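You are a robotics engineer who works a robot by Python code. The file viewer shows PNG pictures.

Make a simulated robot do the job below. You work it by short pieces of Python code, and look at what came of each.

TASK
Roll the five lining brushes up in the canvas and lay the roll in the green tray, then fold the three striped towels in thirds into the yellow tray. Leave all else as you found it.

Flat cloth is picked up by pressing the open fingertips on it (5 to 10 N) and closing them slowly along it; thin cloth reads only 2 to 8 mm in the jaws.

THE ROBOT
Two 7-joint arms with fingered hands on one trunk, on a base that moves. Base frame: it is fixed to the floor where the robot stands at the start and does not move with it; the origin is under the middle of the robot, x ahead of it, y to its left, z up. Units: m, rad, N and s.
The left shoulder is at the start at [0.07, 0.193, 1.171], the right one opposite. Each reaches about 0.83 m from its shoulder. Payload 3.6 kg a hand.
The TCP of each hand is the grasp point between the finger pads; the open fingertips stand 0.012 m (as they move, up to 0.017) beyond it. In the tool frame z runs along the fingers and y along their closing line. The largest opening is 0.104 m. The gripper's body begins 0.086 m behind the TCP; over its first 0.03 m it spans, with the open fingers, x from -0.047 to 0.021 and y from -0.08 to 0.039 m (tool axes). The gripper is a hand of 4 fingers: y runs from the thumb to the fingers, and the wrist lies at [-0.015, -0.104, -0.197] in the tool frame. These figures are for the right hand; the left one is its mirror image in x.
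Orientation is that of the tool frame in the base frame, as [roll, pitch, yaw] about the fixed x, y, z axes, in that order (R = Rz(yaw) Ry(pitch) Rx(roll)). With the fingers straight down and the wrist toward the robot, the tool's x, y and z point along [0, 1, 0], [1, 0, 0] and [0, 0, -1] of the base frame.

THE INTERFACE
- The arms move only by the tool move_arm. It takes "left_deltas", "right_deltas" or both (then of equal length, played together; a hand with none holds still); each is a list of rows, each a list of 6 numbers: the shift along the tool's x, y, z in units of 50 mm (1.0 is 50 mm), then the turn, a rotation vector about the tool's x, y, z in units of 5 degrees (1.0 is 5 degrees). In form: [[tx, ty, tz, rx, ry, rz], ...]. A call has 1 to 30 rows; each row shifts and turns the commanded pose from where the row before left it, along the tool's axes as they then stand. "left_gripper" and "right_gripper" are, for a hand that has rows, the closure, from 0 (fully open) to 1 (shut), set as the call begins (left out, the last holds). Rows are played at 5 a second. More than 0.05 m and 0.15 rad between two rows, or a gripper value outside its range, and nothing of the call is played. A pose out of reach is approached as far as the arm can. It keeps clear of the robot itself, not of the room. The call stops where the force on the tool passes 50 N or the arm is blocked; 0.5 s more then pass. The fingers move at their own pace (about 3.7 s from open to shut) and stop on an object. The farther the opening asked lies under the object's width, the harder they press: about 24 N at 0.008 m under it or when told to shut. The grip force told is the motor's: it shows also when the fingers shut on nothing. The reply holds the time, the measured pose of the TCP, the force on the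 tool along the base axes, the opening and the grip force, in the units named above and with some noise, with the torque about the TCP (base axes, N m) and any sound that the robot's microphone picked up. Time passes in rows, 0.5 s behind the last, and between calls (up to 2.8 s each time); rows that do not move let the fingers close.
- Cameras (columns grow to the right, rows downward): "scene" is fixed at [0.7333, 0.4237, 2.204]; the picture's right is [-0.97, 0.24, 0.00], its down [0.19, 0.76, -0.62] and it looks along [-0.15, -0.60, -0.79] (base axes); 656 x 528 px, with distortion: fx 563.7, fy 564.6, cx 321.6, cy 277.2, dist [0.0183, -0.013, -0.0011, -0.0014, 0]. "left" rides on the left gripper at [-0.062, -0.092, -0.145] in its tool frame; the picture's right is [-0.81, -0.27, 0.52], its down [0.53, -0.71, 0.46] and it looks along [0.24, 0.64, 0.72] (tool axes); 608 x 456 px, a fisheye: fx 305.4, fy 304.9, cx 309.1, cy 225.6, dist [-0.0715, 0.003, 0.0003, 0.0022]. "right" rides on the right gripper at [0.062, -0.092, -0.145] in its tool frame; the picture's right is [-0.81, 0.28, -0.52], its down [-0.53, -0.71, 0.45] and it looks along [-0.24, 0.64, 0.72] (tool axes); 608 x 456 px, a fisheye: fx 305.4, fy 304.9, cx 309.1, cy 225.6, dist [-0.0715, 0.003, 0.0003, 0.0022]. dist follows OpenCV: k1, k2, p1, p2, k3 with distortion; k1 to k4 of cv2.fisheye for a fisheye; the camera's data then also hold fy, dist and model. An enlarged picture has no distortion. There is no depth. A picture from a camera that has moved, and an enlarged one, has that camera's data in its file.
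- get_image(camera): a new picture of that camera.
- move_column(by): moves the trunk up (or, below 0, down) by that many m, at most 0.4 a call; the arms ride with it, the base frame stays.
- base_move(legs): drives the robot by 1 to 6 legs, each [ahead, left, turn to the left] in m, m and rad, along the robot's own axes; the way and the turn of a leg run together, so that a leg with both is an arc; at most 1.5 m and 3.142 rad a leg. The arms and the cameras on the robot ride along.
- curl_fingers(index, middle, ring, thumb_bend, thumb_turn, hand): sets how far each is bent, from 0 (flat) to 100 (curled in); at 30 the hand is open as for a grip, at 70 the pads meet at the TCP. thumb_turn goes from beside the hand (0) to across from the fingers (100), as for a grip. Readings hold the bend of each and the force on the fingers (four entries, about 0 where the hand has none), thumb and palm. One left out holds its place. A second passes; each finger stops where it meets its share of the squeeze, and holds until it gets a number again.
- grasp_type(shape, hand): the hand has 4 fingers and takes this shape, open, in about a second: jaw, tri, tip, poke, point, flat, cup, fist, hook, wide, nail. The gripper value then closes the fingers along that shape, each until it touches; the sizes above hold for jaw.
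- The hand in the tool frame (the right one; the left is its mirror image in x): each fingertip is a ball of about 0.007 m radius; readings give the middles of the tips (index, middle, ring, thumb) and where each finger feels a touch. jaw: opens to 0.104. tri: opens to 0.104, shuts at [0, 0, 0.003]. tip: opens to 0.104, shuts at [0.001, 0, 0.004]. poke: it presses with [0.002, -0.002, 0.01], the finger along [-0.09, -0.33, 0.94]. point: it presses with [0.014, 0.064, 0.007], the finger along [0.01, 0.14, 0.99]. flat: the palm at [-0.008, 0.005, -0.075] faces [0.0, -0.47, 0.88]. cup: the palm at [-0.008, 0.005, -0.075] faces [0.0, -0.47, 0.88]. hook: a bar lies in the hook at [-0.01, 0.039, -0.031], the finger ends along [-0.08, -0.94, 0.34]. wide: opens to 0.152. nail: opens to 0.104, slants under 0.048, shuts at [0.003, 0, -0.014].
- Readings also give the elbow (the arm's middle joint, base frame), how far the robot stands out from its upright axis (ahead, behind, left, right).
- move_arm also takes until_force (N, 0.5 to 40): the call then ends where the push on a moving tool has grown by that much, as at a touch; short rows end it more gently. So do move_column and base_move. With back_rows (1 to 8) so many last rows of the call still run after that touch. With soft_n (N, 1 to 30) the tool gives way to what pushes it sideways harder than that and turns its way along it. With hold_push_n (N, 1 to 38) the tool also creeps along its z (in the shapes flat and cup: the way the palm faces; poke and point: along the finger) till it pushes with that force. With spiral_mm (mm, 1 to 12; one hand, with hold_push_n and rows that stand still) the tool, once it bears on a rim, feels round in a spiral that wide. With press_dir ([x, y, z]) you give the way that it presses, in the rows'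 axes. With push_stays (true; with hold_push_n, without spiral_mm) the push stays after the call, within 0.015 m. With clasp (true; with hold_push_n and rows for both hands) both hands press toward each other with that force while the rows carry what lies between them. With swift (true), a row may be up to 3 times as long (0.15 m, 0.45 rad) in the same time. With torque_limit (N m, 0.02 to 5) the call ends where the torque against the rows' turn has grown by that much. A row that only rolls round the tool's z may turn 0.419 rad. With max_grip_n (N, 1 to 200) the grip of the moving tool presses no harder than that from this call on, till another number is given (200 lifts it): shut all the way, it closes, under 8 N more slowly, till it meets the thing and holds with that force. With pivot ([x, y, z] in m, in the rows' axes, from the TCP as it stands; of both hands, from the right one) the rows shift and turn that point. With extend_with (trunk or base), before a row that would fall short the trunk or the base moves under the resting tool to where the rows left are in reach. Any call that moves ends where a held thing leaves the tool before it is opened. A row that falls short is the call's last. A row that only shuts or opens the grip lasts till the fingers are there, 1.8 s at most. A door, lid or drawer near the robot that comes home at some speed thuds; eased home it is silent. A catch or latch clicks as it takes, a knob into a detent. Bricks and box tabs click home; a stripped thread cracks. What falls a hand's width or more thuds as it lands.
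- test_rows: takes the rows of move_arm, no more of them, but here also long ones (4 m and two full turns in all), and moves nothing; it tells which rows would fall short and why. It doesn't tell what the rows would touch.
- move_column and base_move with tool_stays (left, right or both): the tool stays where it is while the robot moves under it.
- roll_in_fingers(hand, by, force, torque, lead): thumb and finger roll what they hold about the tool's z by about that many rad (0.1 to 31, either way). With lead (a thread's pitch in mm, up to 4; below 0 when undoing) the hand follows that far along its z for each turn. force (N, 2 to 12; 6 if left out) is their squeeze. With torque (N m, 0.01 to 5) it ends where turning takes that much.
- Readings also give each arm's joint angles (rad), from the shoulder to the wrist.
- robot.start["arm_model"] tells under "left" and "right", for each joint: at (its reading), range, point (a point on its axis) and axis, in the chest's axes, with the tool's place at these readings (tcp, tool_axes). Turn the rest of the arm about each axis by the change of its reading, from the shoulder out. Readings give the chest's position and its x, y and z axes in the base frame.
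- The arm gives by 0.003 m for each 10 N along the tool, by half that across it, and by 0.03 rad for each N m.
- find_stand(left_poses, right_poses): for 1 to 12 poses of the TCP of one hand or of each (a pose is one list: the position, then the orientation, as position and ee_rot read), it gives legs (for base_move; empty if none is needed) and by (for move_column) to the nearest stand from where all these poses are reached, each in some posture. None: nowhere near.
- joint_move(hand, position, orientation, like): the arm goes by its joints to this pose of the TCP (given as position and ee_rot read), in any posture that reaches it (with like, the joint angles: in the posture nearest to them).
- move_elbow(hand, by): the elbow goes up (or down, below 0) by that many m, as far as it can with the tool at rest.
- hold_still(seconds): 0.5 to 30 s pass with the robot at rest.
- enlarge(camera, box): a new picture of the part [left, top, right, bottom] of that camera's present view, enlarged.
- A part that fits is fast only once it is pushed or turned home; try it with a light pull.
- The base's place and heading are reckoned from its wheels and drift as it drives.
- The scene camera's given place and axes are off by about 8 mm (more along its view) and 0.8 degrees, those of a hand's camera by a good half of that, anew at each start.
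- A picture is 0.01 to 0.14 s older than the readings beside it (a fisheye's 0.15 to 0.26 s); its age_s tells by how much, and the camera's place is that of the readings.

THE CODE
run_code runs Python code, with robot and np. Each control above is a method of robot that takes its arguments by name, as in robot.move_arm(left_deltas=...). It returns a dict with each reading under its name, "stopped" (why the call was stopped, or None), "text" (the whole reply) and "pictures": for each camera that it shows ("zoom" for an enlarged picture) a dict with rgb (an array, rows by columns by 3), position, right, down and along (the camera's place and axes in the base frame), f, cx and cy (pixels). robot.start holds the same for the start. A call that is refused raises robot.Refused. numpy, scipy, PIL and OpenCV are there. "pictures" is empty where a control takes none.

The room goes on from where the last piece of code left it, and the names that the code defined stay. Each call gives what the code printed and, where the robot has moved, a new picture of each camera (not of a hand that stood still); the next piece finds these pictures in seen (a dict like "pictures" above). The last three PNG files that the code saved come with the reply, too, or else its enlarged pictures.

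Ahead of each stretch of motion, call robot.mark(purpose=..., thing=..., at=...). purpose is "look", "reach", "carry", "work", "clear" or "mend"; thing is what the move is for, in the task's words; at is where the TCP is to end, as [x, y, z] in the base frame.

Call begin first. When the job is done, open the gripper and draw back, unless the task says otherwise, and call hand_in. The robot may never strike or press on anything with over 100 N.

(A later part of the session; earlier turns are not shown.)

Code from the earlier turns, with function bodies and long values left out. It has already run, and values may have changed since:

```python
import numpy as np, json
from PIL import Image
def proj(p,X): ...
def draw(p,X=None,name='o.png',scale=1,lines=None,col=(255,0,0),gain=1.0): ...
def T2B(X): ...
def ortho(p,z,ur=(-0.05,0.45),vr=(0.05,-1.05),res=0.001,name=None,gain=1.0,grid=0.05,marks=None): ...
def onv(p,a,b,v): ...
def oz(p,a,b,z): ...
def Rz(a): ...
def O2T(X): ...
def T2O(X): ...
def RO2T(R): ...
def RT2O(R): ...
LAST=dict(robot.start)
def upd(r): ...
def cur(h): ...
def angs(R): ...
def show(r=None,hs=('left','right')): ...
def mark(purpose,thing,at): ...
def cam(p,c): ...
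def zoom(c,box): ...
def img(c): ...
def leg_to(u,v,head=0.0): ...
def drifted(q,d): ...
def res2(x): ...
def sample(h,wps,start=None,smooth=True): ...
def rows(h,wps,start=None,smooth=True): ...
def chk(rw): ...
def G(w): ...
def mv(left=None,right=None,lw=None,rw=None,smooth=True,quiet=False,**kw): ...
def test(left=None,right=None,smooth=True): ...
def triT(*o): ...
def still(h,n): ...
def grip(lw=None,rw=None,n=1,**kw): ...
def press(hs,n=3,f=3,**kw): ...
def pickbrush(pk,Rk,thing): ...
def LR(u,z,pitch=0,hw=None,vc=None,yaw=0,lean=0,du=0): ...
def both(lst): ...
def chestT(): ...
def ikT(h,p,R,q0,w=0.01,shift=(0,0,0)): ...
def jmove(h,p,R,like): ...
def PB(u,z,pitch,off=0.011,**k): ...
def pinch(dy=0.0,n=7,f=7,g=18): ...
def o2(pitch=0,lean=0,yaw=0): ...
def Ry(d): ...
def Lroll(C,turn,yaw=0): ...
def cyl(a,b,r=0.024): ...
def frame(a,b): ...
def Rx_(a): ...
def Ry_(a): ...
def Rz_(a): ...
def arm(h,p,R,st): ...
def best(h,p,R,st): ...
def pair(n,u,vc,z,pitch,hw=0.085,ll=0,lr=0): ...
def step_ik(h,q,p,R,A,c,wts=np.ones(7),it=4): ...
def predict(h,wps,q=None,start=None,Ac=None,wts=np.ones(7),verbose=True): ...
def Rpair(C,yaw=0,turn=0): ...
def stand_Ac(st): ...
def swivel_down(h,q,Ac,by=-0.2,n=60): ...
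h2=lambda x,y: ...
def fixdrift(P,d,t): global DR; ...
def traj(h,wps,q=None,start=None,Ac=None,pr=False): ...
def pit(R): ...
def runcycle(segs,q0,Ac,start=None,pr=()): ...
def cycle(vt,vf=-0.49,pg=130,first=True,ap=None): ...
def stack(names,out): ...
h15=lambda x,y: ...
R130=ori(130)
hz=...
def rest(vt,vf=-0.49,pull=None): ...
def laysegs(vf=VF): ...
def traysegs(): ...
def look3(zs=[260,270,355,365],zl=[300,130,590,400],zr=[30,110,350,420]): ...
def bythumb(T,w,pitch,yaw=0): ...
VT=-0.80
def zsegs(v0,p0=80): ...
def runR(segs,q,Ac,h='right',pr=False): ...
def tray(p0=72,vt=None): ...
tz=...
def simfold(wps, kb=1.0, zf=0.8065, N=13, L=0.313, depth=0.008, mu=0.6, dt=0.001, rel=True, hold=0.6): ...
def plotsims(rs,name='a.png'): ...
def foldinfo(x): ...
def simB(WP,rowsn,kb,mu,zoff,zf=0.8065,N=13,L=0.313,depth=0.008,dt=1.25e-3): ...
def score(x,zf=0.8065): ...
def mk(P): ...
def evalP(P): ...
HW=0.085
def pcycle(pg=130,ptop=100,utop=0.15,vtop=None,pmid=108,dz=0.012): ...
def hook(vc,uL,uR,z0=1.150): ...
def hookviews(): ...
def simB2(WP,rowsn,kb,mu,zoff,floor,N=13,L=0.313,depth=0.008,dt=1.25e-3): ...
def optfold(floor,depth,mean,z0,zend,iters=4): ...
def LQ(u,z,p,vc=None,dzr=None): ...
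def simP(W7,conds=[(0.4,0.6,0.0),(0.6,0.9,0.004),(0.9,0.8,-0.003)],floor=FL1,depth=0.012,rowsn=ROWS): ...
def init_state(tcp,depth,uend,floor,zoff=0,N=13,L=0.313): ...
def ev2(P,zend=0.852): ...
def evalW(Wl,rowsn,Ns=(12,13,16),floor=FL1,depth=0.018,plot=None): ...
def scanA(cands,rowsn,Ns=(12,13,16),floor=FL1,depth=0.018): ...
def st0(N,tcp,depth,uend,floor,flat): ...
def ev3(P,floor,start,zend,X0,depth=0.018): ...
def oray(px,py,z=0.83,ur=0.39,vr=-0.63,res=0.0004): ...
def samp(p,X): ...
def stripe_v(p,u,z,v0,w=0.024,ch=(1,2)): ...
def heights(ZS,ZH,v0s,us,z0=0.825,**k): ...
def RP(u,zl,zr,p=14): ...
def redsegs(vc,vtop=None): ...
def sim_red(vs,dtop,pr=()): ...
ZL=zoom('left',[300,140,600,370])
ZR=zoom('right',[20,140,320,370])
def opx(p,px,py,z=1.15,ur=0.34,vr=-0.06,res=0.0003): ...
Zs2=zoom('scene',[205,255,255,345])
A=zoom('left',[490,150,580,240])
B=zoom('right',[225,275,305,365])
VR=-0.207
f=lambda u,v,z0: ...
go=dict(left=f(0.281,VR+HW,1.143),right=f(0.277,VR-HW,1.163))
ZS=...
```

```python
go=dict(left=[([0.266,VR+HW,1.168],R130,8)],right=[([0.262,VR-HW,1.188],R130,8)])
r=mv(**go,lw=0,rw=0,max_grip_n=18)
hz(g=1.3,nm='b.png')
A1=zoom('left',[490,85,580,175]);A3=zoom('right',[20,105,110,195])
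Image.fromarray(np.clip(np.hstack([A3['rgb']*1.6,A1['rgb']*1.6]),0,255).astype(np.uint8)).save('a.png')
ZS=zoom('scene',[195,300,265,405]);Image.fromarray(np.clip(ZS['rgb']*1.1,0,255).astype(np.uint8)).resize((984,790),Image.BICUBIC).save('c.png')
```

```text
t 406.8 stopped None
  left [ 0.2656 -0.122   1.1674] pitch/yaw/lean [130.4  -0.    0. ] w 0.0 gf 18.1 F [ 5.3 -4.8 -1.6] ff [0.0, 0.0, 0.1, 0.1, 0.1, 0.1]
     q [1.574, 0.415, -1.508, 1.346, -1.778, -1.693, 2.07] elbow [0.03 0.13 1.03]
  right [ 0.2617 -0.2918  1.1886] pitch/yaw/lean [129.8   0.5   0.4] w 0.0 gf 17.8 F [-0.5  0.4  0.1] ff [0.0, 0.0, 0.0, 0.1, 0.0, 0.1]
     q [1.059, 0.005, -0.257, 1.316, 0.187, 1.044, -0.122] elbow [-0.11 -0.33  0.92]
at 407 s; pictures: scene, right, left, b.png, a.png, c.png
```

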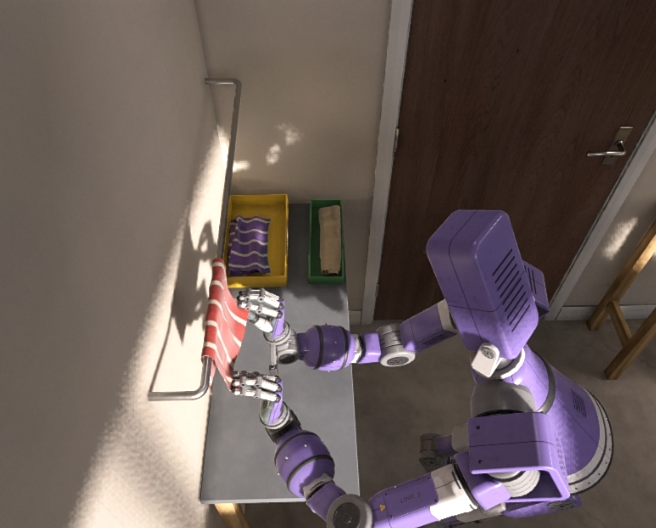

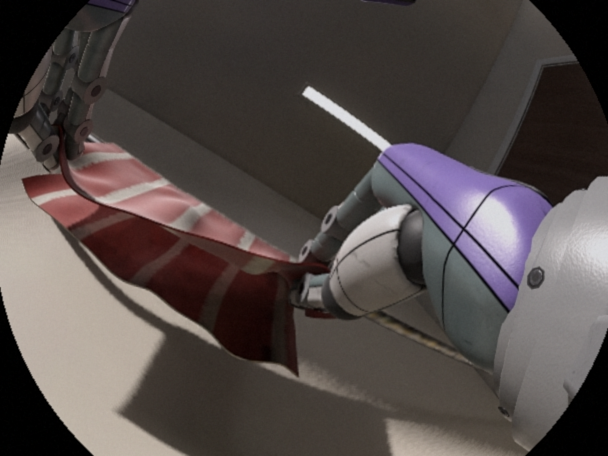

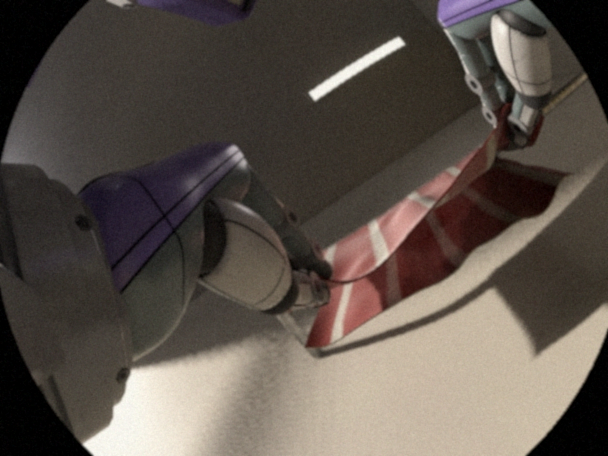

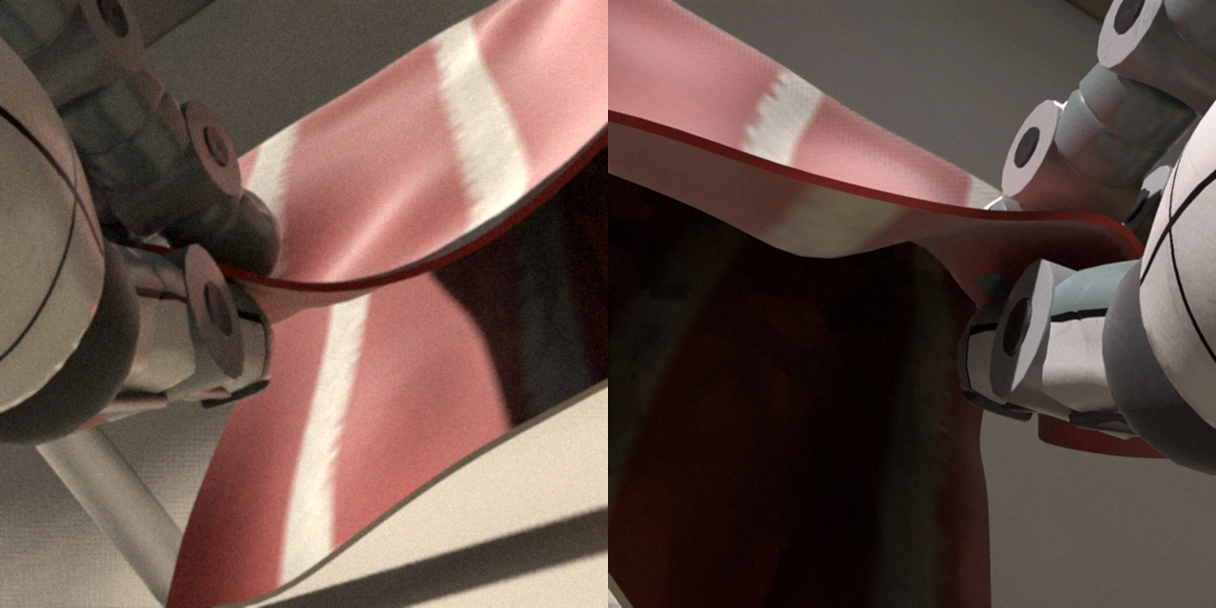

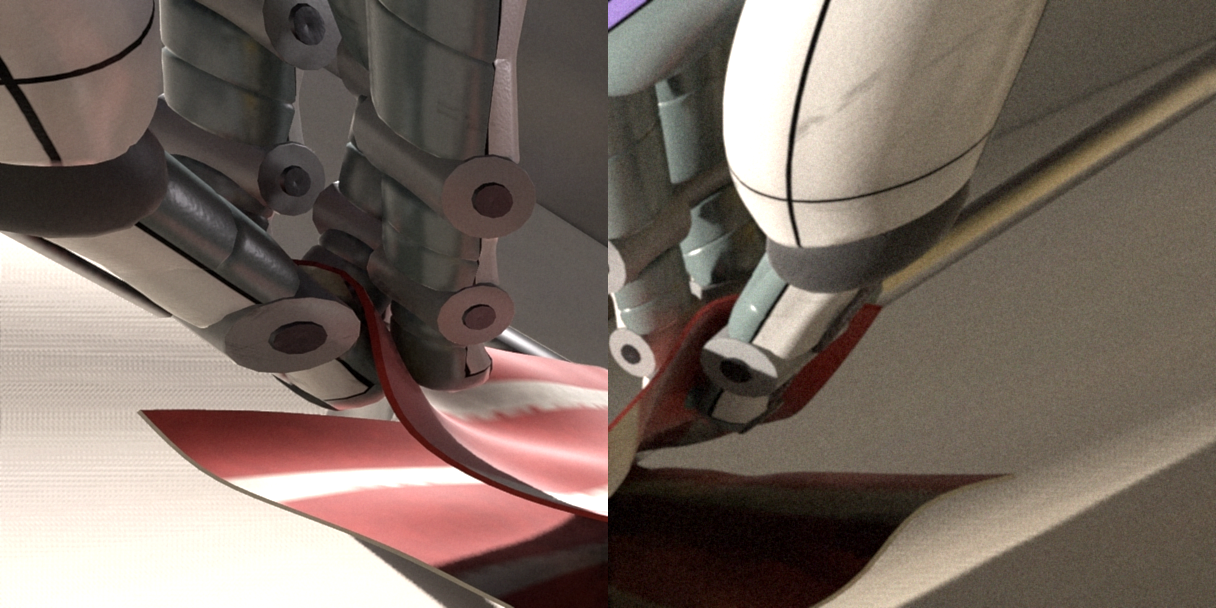

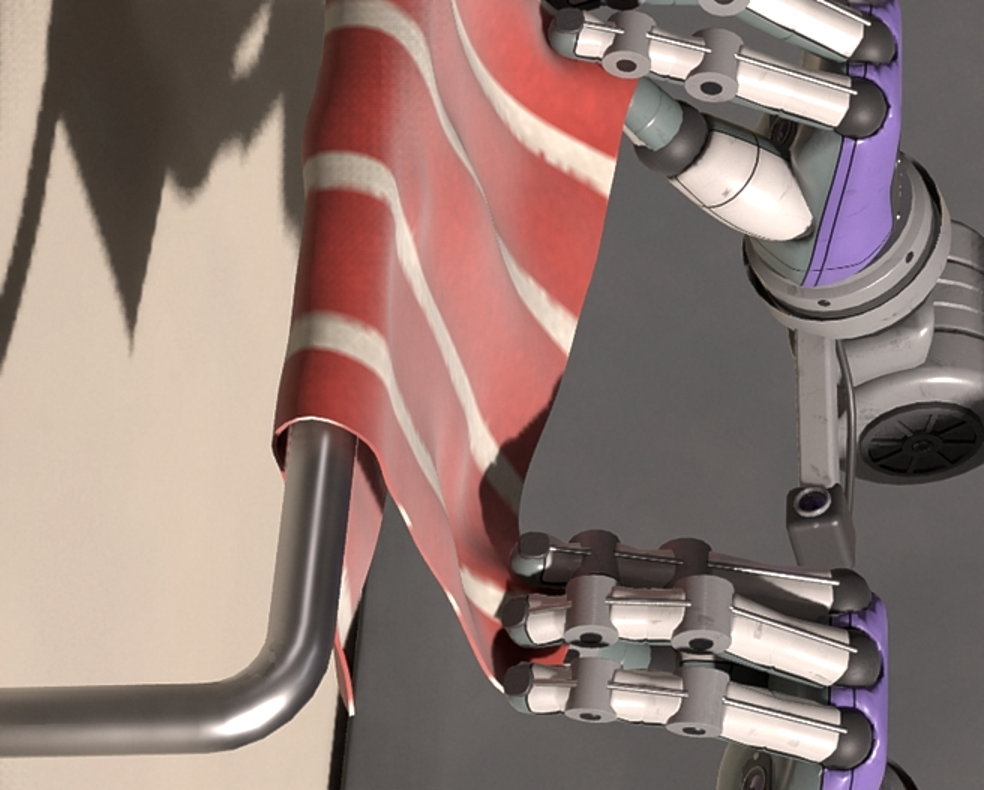

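```python
HW=0.087
seg=[(LQ(0.205,1.26,108,vc=VR,dzr=0.008),5),(LQ(0.15,1.52,100,vc=VR-0.025,dzr=-0.006),10)]
runcycle({'pull':seg},{h:LAST[h+'_joint angles'] for h in('left','right')},chestT())
go=both(seg)
mark('carry','red striped towel',[0.33,VT,1.13])
if 'every row' in test(**go)['text']:
    r=mv(**go);hz(g=1.5,nm='b.png')
```

```text
l pull   [ 2.19  0.3  -0.92  2.04 -0.44 -1.48  0.87] el [0.07 0.1  1.23] elv 0.10 elz 1.04 wrz 0.98 e 0.000 m 0.25 dq 0.20
r pull   [ 1.71 -0.22  0.08  2.13  0.1  -0.98 -0.19] el [ 0.01 -0.29  1.1 ] elv -0.34 elz 0.89 wrz 1.00 e 0.000 m 0.17 dq 0.21
L (15, 0.0324, 0.078)
R (15, 0.0317, 0.076)
every row is in reach
left fingertips at the last pose, as now bent (base frame): [[0.668, -0.153, 1.529], [0.669, -0.135, 1.527], [0.67, -0.118, 1.524], [0.67, -0.145, 1.517]]
right fingertips at the last pose, as now bent (base frame): [[0.635, -0.311, 1.522], [0.631, -0.328, 1.517], [0.625, -0.342, 1.515], [0.635, -0.315, 1.51]]
t 410.8 stopped None
  left [ 0.1508 -0.144   1.5239] pitch/yaw/lean [99.7 -0.1 -0.1] w 0.0 gf 18.4 F [ 3.  -4.4 -1.7] ff [0.0, 0.0, 0.0, 0.0, 0.1, 0.1]
     q [2.203, 0.311, -0.932, 2.042, -0.428, -1.489, 0.887] elbow [0.06 0.1  1.23]
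  right [ 0.1481 -0.3176  1.5171] pitch/yaw/lean [100.4  -0.2  -0.1] w 0.0 gf 18.3 F [-0.7  0.5  0.1] ff [0.0, 0.1, 0.0, 0.0, 0.0, 0.0]
     q [1.737, 0.222, -0.211, 2.138, -0.016, -0.949, 0.398] elbow [-0.01 -0.42  1.1 ]
at 411 s; pictures: scene, right, left, b.png
```

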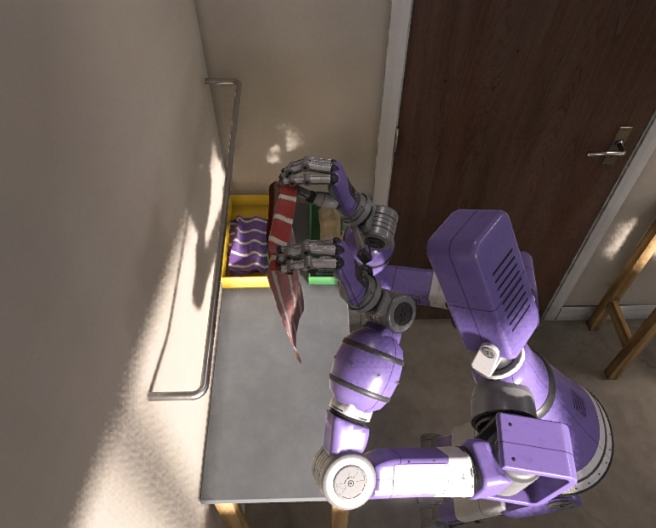

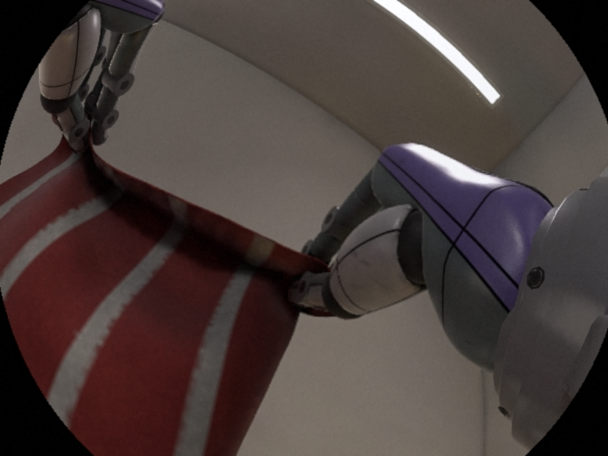

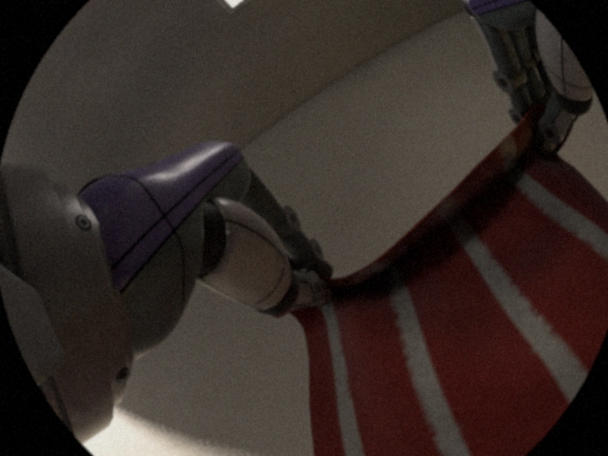

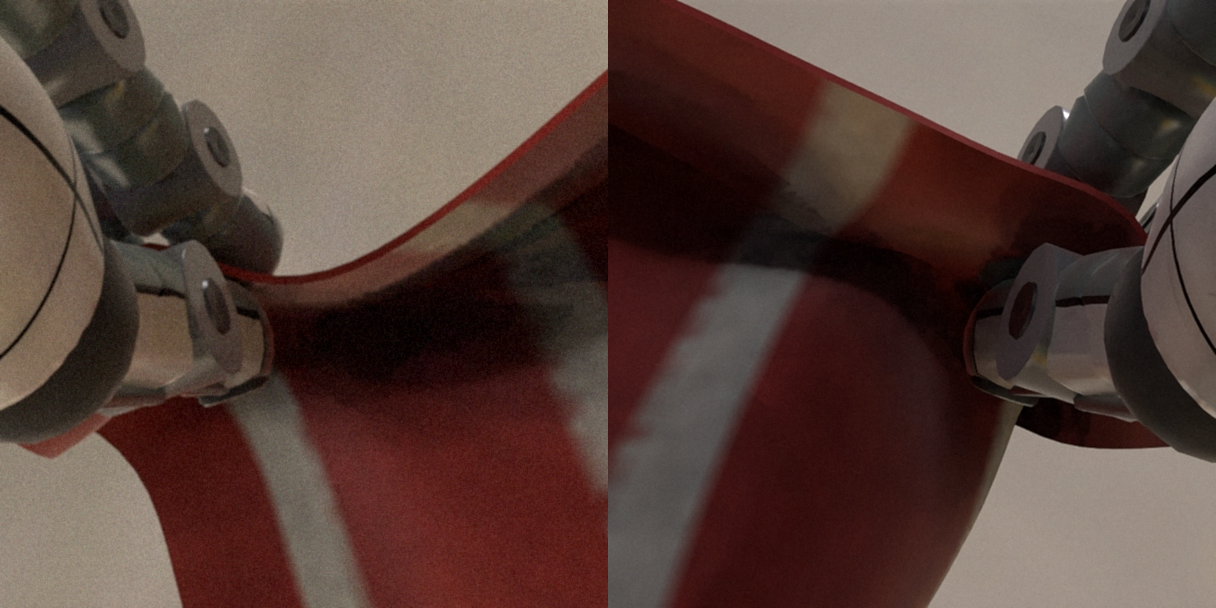

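```python
lg=leg_to(-0.3366,-0.5263,-0.14);print(lg)
lg[2]=0.0 if abs(lg[2])<0.012 else lg[2]
r=upd(robot.base_move(legs=[lg]));show(r)
print(LAST['robot x, y, heading'],O2T([*LAST['robot x, y, heading'][:2],0]))
```

```text
[0.062316183273467565, -0.4116447494915812, 0.001297677177645451]
t 418.4 stopped None
  left [ 0.1549 -0.5555  1.5242] pitch/yaw/lean [99.8 -0.1 -0.1] w 0.0 gf 18.3 F [ 3.1 -4.3 -1.9] ff [0.1, 0.1, 0.0, 0.1, 0.1, 0.0]
     q [2.203, 0.311, -0.934, 2.04, -0.429, -1.487, 0.888] elbow [ 0.07 -0.31  1.23]
  right [ 0.1518 -0.729   1.517 ] pitch/yaw/lean [100.4  -0.2  -0.1] w 0.0 gf 18.0 F [-0.6  0.3  0. ] ff [0.1, 0.0, 0.1, 0.1, 0.0, 0.0]
     q [1.735, 0.222, -0.211, 2.138, -0.017, -0.948, 0.398] elbow [-0.01 -0.83  1.1 ]
[0.1164, -0.4259, -0.33] [-0.3358 -0.5223  0.    ]
at 418 s; pictures: scene, right, left
```

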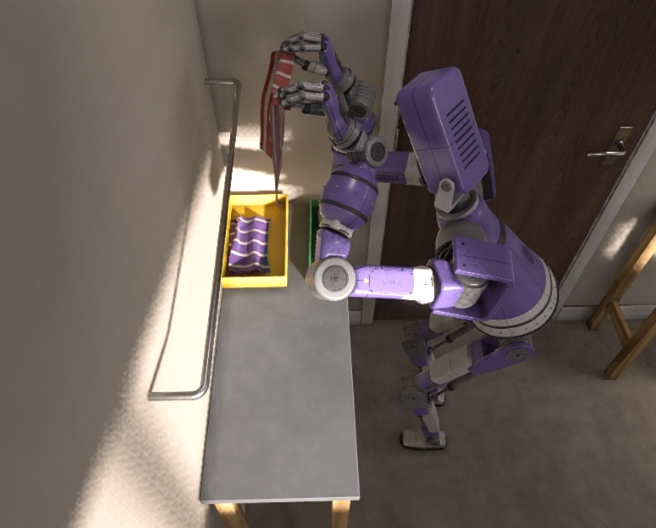

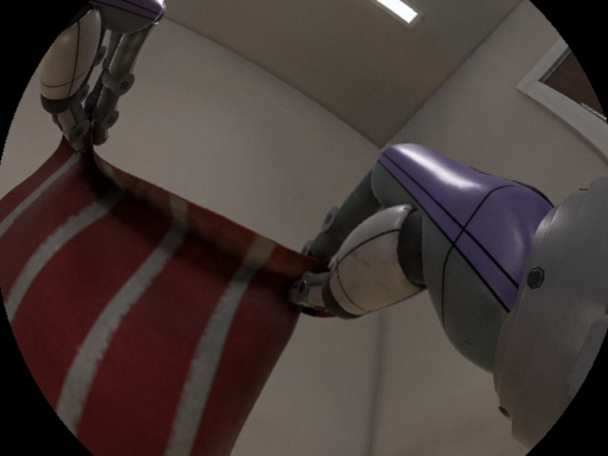

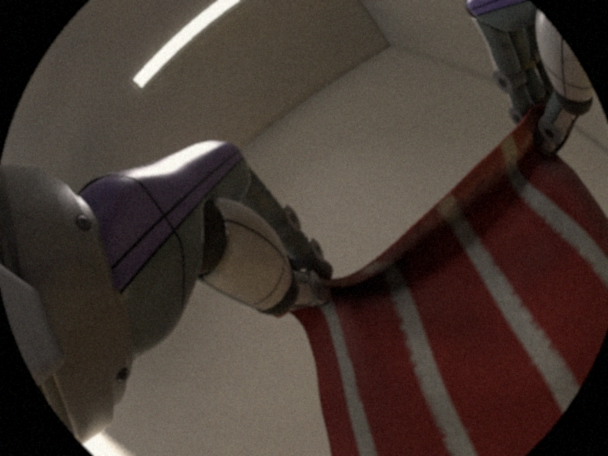

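```python
Z=zoom('scene',[250,20,350,120])
X=[]
for h in('left','right'):
    p,R=cur(h);X+=list(p+np.array(LAST[h+'_fingertips'])@R.T)
X=np.array(X);print(X.round(3))
draw(Z,T2B(X),'a.png',scale=1.5,gain=1.5)
Z2=zoom('scene',[235,30,315,215]);Image.fromarray(np.clip(Z2['rgb']*1.4,0,255).astype(np.uint8)).resize((984,790),Image.BICUBIC).save('b.png')
S=img('scene');Image.fromarray(S['rgb']).resize((1312,1056),Image.BICUBIC).save('c.png')
print(chestT())
```

```text
[[ 0.159 -0.562  1.529]
 [ 0.158 -0.545  1.528]
 [ 0.155 -0.527  1.524]
 [ 0.16  -0.554  1.517]
 [ 0.155 -0.724  1.524]
 [ 0.156 -0.742  1.518]
 [ 0.152 -0.757  1.517]
 [ 0.156 -0.728  1.511]]
(array([[ 0.8752,  0.144 ,  0.4619],
       [-0.1274,  0.9896, -0.0671],
       [-0.4667,  0.    ,  0.8844]]), array([-0.2828, -0.5298,  1.1814]))
at 419 s; pictures: a.png, b.png, c.png
```

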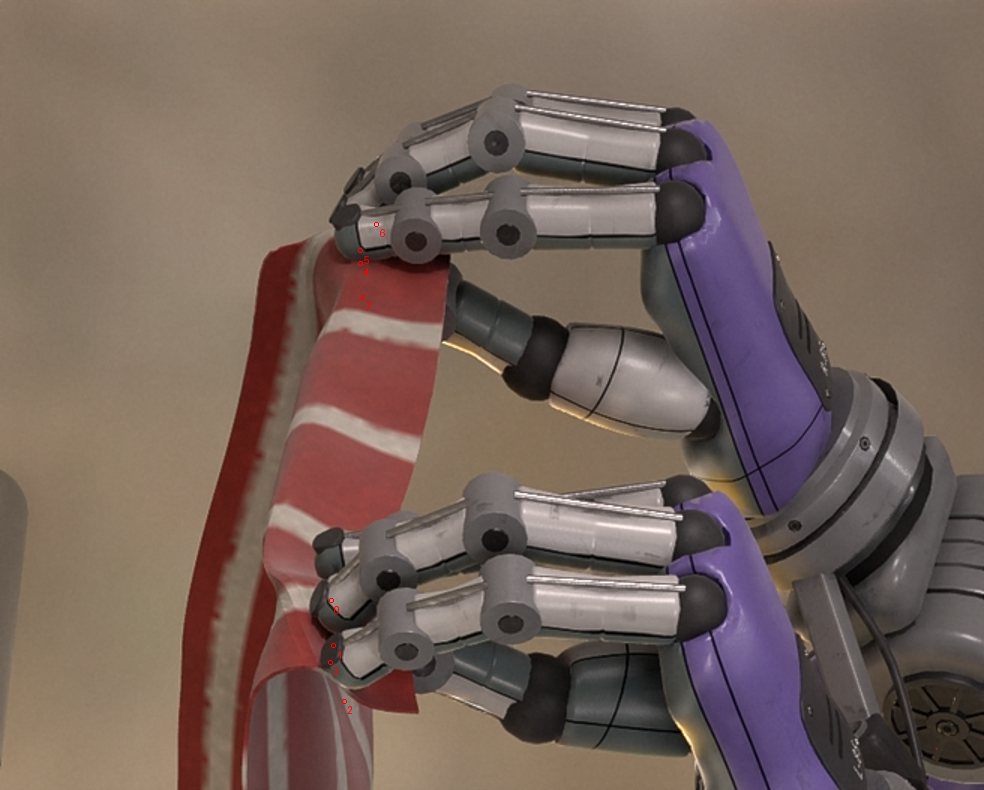

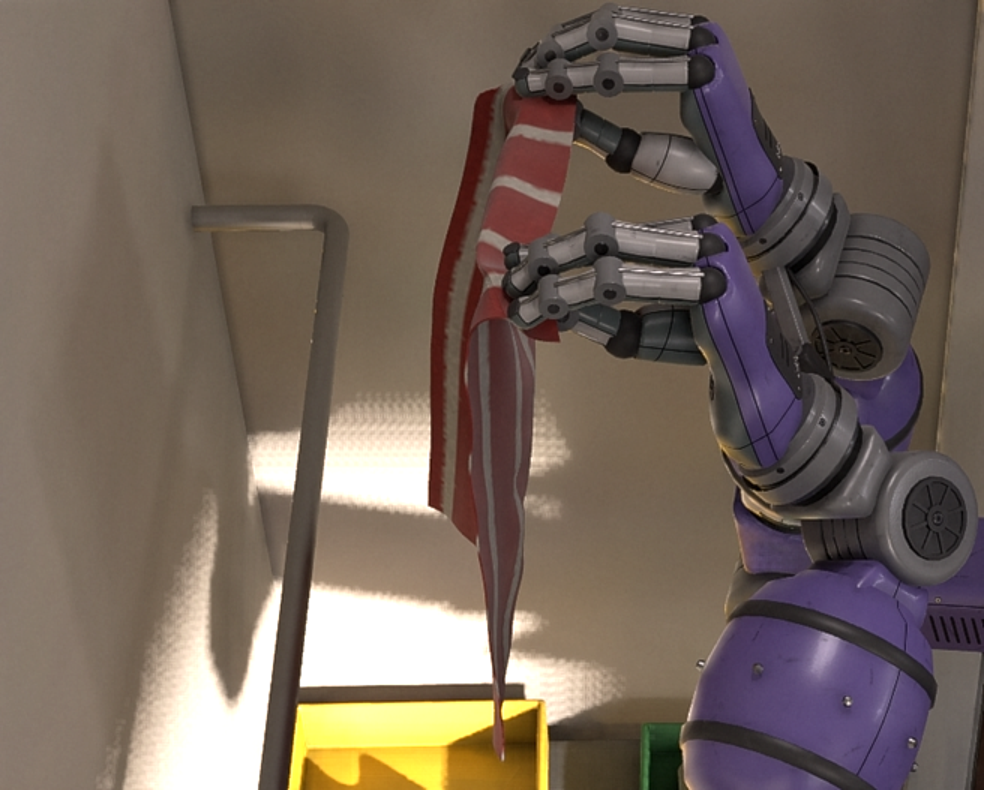

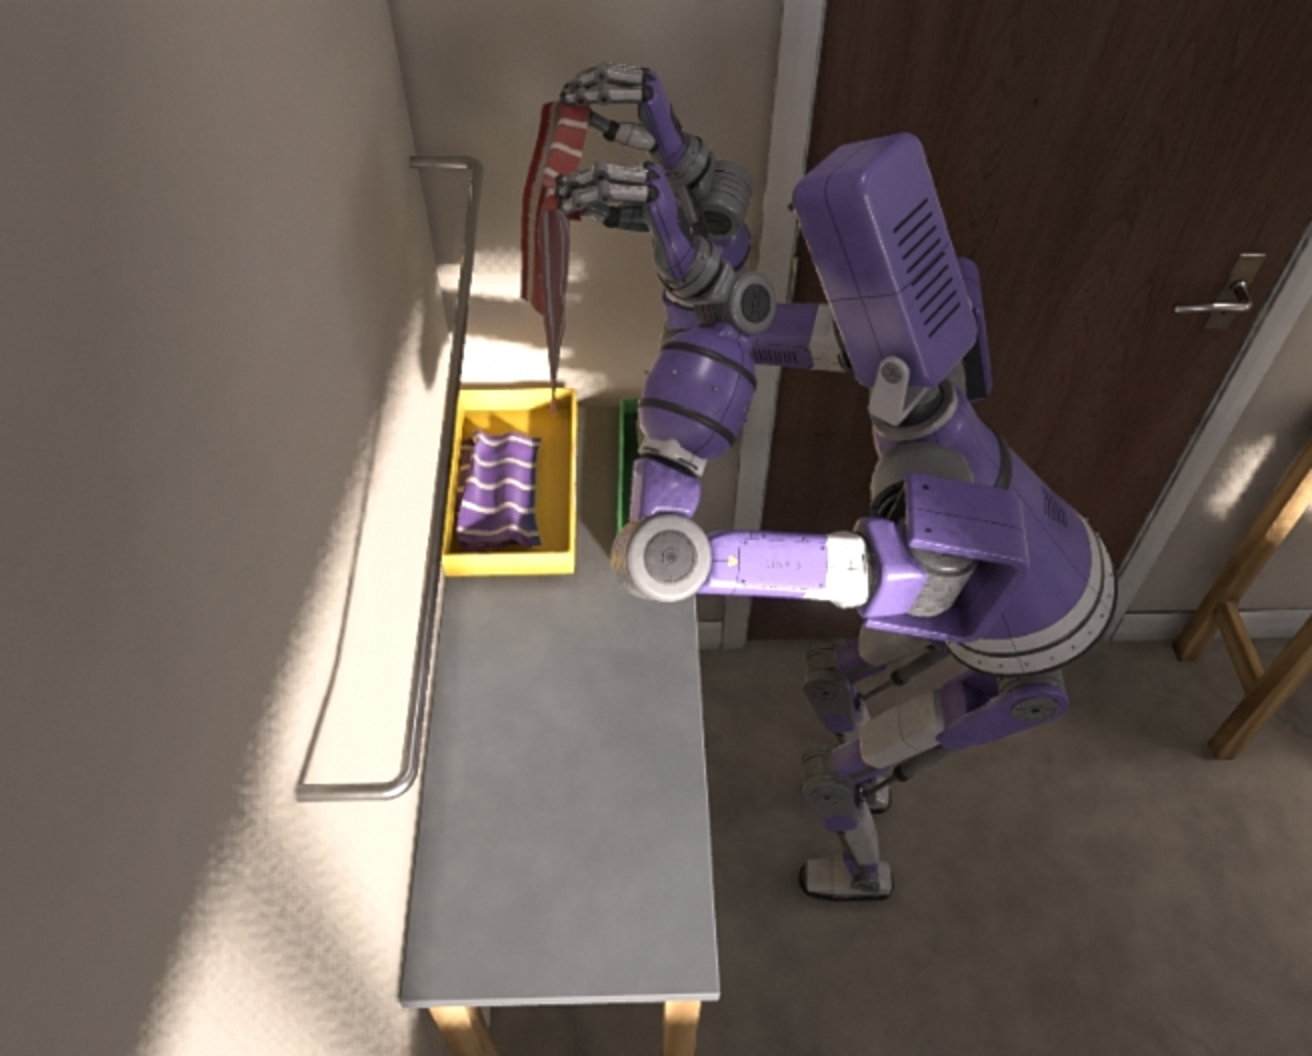

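```python
for nm,px,i in[('Ridx',(353,237),4),('Lidx',(331,557),0),('Lmid',(330,606),1),('Lring',(347,668),2)]:
    print(nm,(oz(Z,*h15(*px),X[i,2])-X[i]).round(4))
for nm,a,b,z in[('neck',(898,380),(893,371),1.40),('hip',(1038,715),(1036,708),0.72),('toe',(803,884),(801,877),0.03),('heel',(893,888),(891,881),0.03),('headcorner',(796,215),(791,207),1.5)]:
    print(nm,(oz(S,*h2(*b),z)-oz(S,*h2(*a),z)).round(4),oz(S,*h2(*a),z).round(3))
print('ref pic t=353: R index tip predicted',proj(S,T2B(np.array([[0.152,-0.862,1.527],[0.155,-0.669,1.521],[0.158,-0.703,1.526]])))*2+0.5)
```

```text
Ridx [ 0.0023 -0.0132  0.    ]
Lidx [ 0.0004 -0.0187  0.    ]
Lmid [ 0.0013 -0.0166  0.    ]
Lring [-0.0004 -0.0135  0.    ]
neck [ 0.003  -0.0133  0.    ] [-0.179 -0.42   1.4  ]
hip [ 0.0002 -0.0119  0.    ] [-0.503 -0.412  0.72 ]
toe [ 0.0024 -0.0144  0.    ] [-0.227 -0.431  0.03 ]
heel [ 0.0017 -0.0143  0.    ] [-0.404 -0.419  0.03 ]
headcorner [ 0.0037 -0.0136  0.    ] [-0.079 -0.559  1.5  ]
ref pic t=353: R index tip predicted [[572.2283  39.1806]
 [566.8337 138.7786]
 [564.3495 116.586 ]]
at 419 s; pictures: none, as the robot has not moved
```

```python
fixdrift((-0.3358,-0.5223),0.006,(0.0012,-0.0178))
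pL,pR=cur('left')[0],cur('right')[0];print(pL,pR)
for dv in(0.018,0.028): print(onv(Z2,*h15(500,758),pL[1]+dv).round(3),onv(Z2,*h15(430,505),pR[1]-dv).round(3))
print('top corners',onv(Z,*h15(417,712),pL[1]+0.028).round(3),onv(Z,*h15(268,252),pR[1]-0.026).round(3))
L_=zoom('left',[280,230,608,456]);R_=zoom('right',[0,230,330,456])
Image.fromarray(np.clip(np.hstack([L_['rgb'],R_['rgb']])*2.0,0,255).astype(np.uint8)).save('a.png')
L_=zoom('left',[300,90,590,320]);R_=zoom('right',[50,100,340,320])
Image.fromarray(np.clip(np.hstack([L_['rgb'],R_['rgb']])*2.0,0,255).astype(np.uint8)).save('b.png')
```

```text
[ 0.0062 -0.0135  0.     -0.0237]
[ 0.1563 -0.5704  1.5242] [ 0.1542 -0.7438  1.517 ]
[ 0.186 -0.552  1.228] [ 0.234 -0.762  1.236]
[ 0.185 -0.542  1.238] [ 0.235 -0.772  1.227]
top corners [ 0.138 -0.542  1.51 ] [ 0.184 -0.77   1.501]
at 419 s; pictures: a.png, b.png
```

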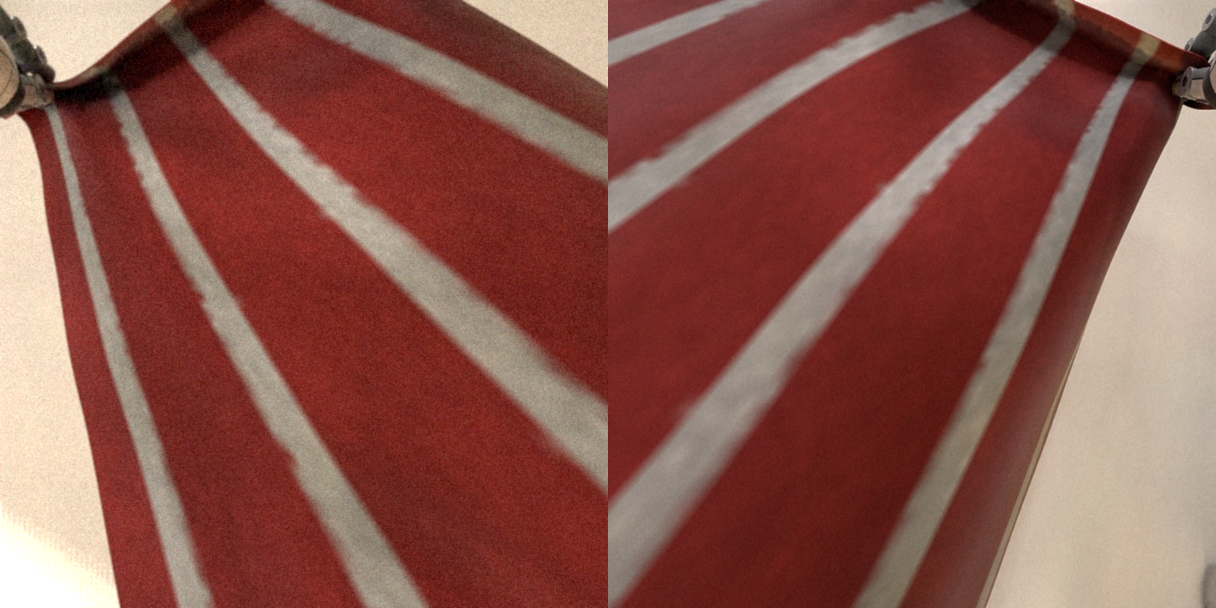

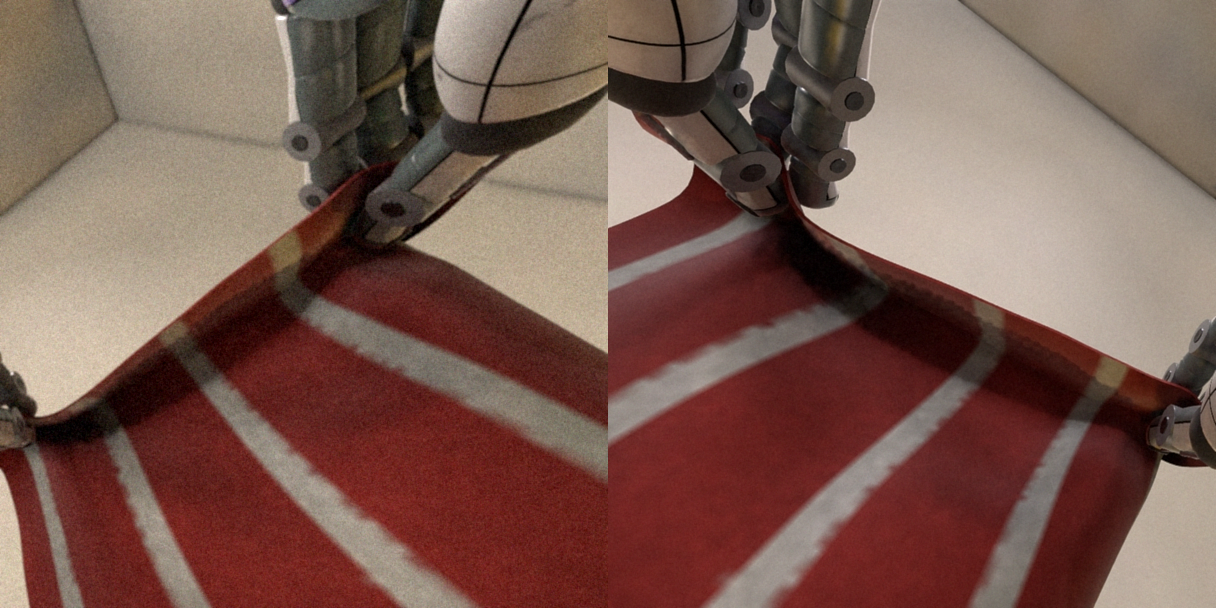

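```python
HW=0.091;DZR=-0.014;VT=-0.793
vb=(pL[1]+pR[1])/2
segs={'down':[(LQ(0.2,1.34,74,vc=(vb+2*VT)/3),9),(LQ(0.323,1.13,66),10)],'A':[(LQ(0.206,0.975,52),10)],'B':[(LQ(0.28,0.94,45),4),(LQ(0.315,0.897,35),4)],'C':[(LQ(0.24,0.848,20),7)]}
runcycle(segs,{h:LAST[h+'_joint angles'] for h in('left','right')},chestT())
for h in('left','right'):
    o=traj(h,both(segs['down'])[h],Ac=chestT())
    d=[]
    for x in o:
        pts=x['p']+np.array([[0,0.007,0.004],[0,0.02,-0.015],[0,0.036,-0.035],[0,0.04,-0.07],[0,0.03,-0.11]])@x['R'].T
        d.append(np.hypot(pts[:,0]-0.296,pts[:,2]-1.303).min()-0.008-0.009)
    print(h,'rail clearance',np.round(d,3))
go=both(segs['down'])
if 'every row' in test(**go)['text']:
    mark('carry','red striped towel',[0.323,VT,1.13])
    r=mv(**go);Z=tz('a.png',box=[215,165,305,290],g=1.2)
```

```text
l down   [ 1.69  0.07 -1.29  1.53 -0.59 -1.46  1.37] el [ 0.05 -0.41  1.07] elv -0.41 elz 1.07 wrz 1.12 e 0.000 m 0.22 dq 0.08
l A      [ 1.4   0.07 -1.43  1.77 -0.65 -1.73  1.38] el [ 0.01 -0.4   0.98] elv -0.40 elz 0.98 wrz 1.02 e 0.000 m 0.27 dq 0.04
l B      [ 1.45  0.03 -1.27  1.32 -0.31 -1.35  1.41] el [ 0.02 -0.41  1.  ] elv -0.41 elz 0.99 wrz 1.01 e 0.000 m 0.34 dq 0.07
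l C      [ 1.35  0.04 -1.24  1.48 -0.14 -1.51  1.33] el [ 0.   -0.41  0.98] elv -0.41 elz 0.98 wrz 1.00 e 0.000 m 0.43 dq 0.03
r down   [ 1.03  0.49 -0.11  1.76  0.39 -0.44  0.18] el [-0.14 -0.91  0.95] elv -0.93 elz 0.95 wrz 1.11 e 0.000 m 0.26 dq 0.08
r A      [ 0.48  0.56  0.05  2.06  0.39 -0.46  0.21] el [-0.29 -0.91  0.91] elv -0.91 elz 0.91 wrz 1.01 e 0.000 m 0.45 dq 0.06
r B      [ 0.93  0.51 -0.26  1.54  0.46 -0.6   0.13] el [-0.17 -0.91  0.94] elv -0.91 elz 0.91 wrz 0.99 e 0.000 m 0.53 dq 0.09
r C      [ 0.8   0.61 -0.25  1.71  0.5  -0.87  0.2 ] el [-0.21 -0.93  0.93] elv -0.93 elz 0.93 wrz 0.99 e 0.000 m 0.80 dq 0.04
left rail clearance [0.232 0.214 0.196 0.177 0.158 0.14  0.121 0.103 0.086 0.071 0.057 0.048 0.045 0.047 0.046 0.05  0.063 0.071 0.086]
right rail clearance [0.226 0.208 0.189 0.17  0.151 0.132 0.113 0.096 0.08  0.067 0.057 0.052 0.054 0.055 0.055 0.063 0.074 0.085 0.1  ]
L (19, 0.027, 0.05)
R (19, 0.0266, 0.051)
every row is in reach
left fingertips at the last pose, as now bent (base frame): [[0.735, -0.719, 1.139], [0.737, -0.701, 1.138], [0.736, -0.684, 1.137], [0.731, -0.71, 1.128]]
right fingertips at the last pose, as now bent (base frame): [[0.703, -0.886, 1.126], [0.697, -0.903, 1.121], [0.69, -0.917, 1.122], [0.696, -0.889, 1.116]]
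t 423.4 stopped None
  left [ 0.3227 -0.7032  1.1365] pitch/yaw/lean [65.9  0.1  0.2] w 0.0 gf 18.0 F [ 1.2 -5.  -1.3] ff [0.0, 0.0, 0.0, 0.0, 0.0, 0.0]
     q [1.689, 0.065, -1.283, 1.529, -0.593, -1.456, 1.358] elbow [ 0.05 -0.41  1.07]
  right [ 0.3226 -0.8849  1.1229] pitch/yaw/lean [65.9 -0.2  0.1] w 0.0 gf 17.5 F [-0.5  1.4  0.3] ff [0.0, 0.1, 0.0, 0.1, 0.0, 0.0]
     q [1.033, 0.476, -0.098, 1.77, 0.389, -0.449, 0.168] elbow [-0.14 -0.9   0.95]
at 424 s; pictures: scene, right, left, a.png
```

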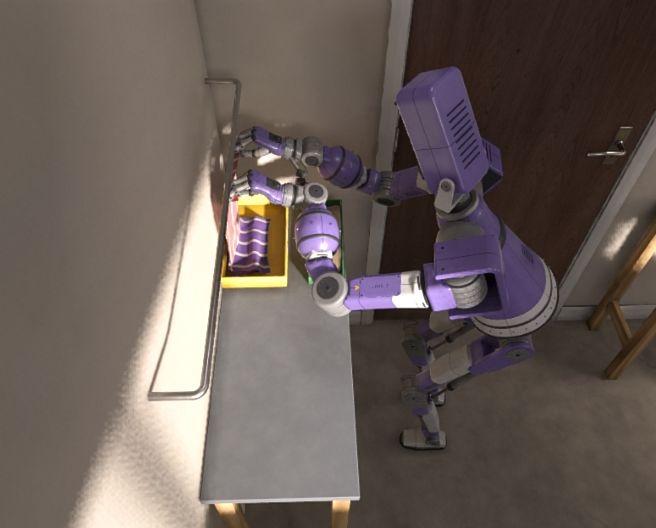

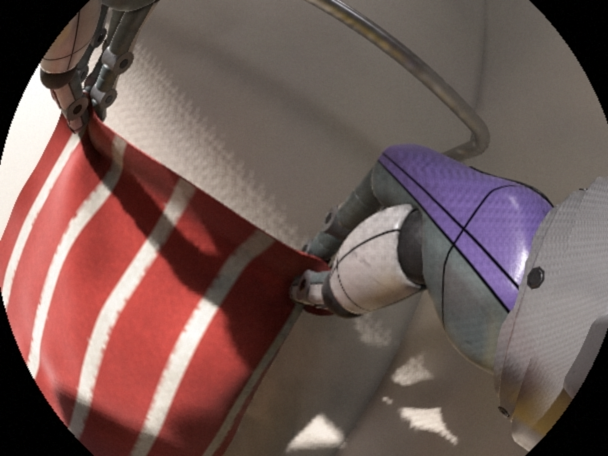

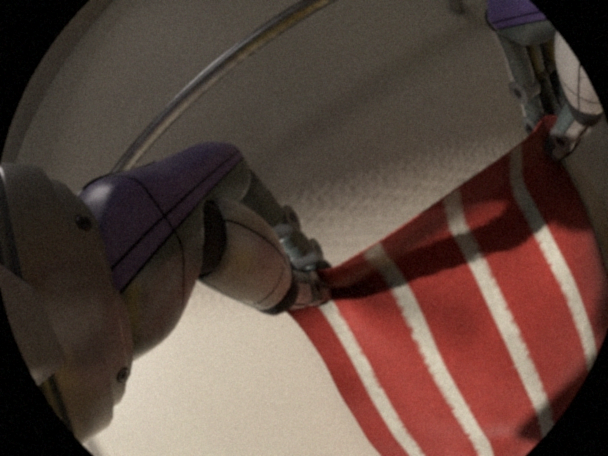

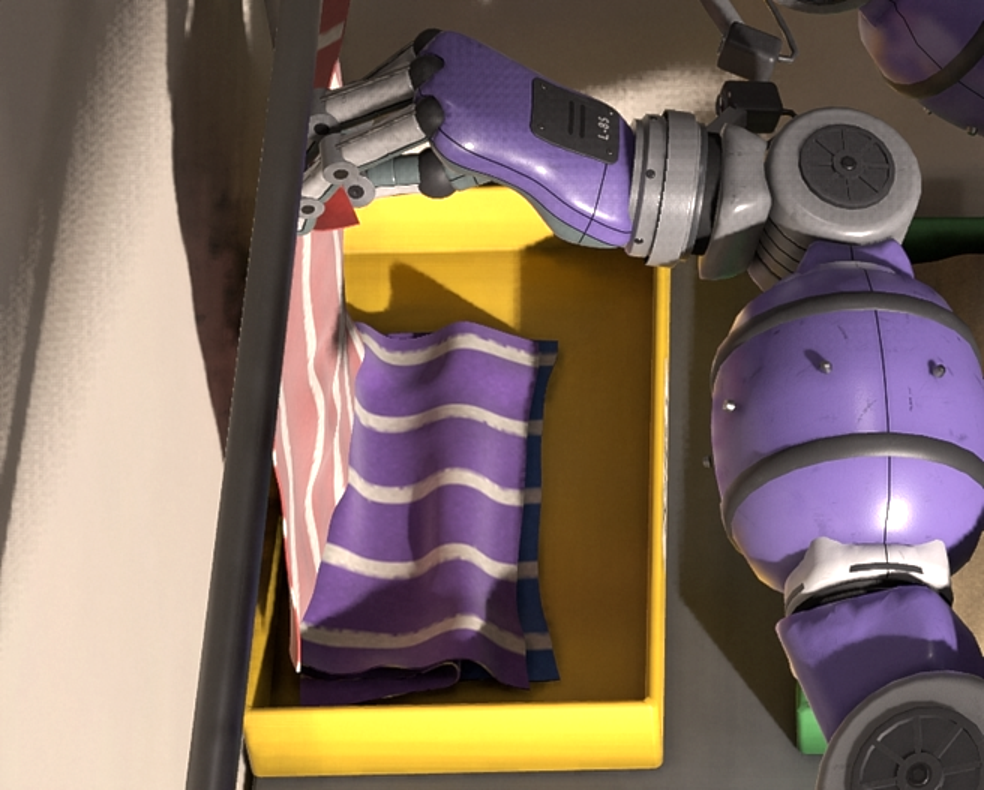

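```python
Z=tz('a.png',box=[215,200,295,290],g=1.2)
X=[]
for h in('left','right'):
    p,R=cur(h);X+=list(p+np.array(LAST[h+'_fingertips'])@R.T)
Z2=zoom('scene',[215,115,275,215]);draw(Z2,T2B(np.array(X)),'b.png',scale=1.5,gain=1.2)
```

```text
at 426 s; pictures: a.png, b.png
```

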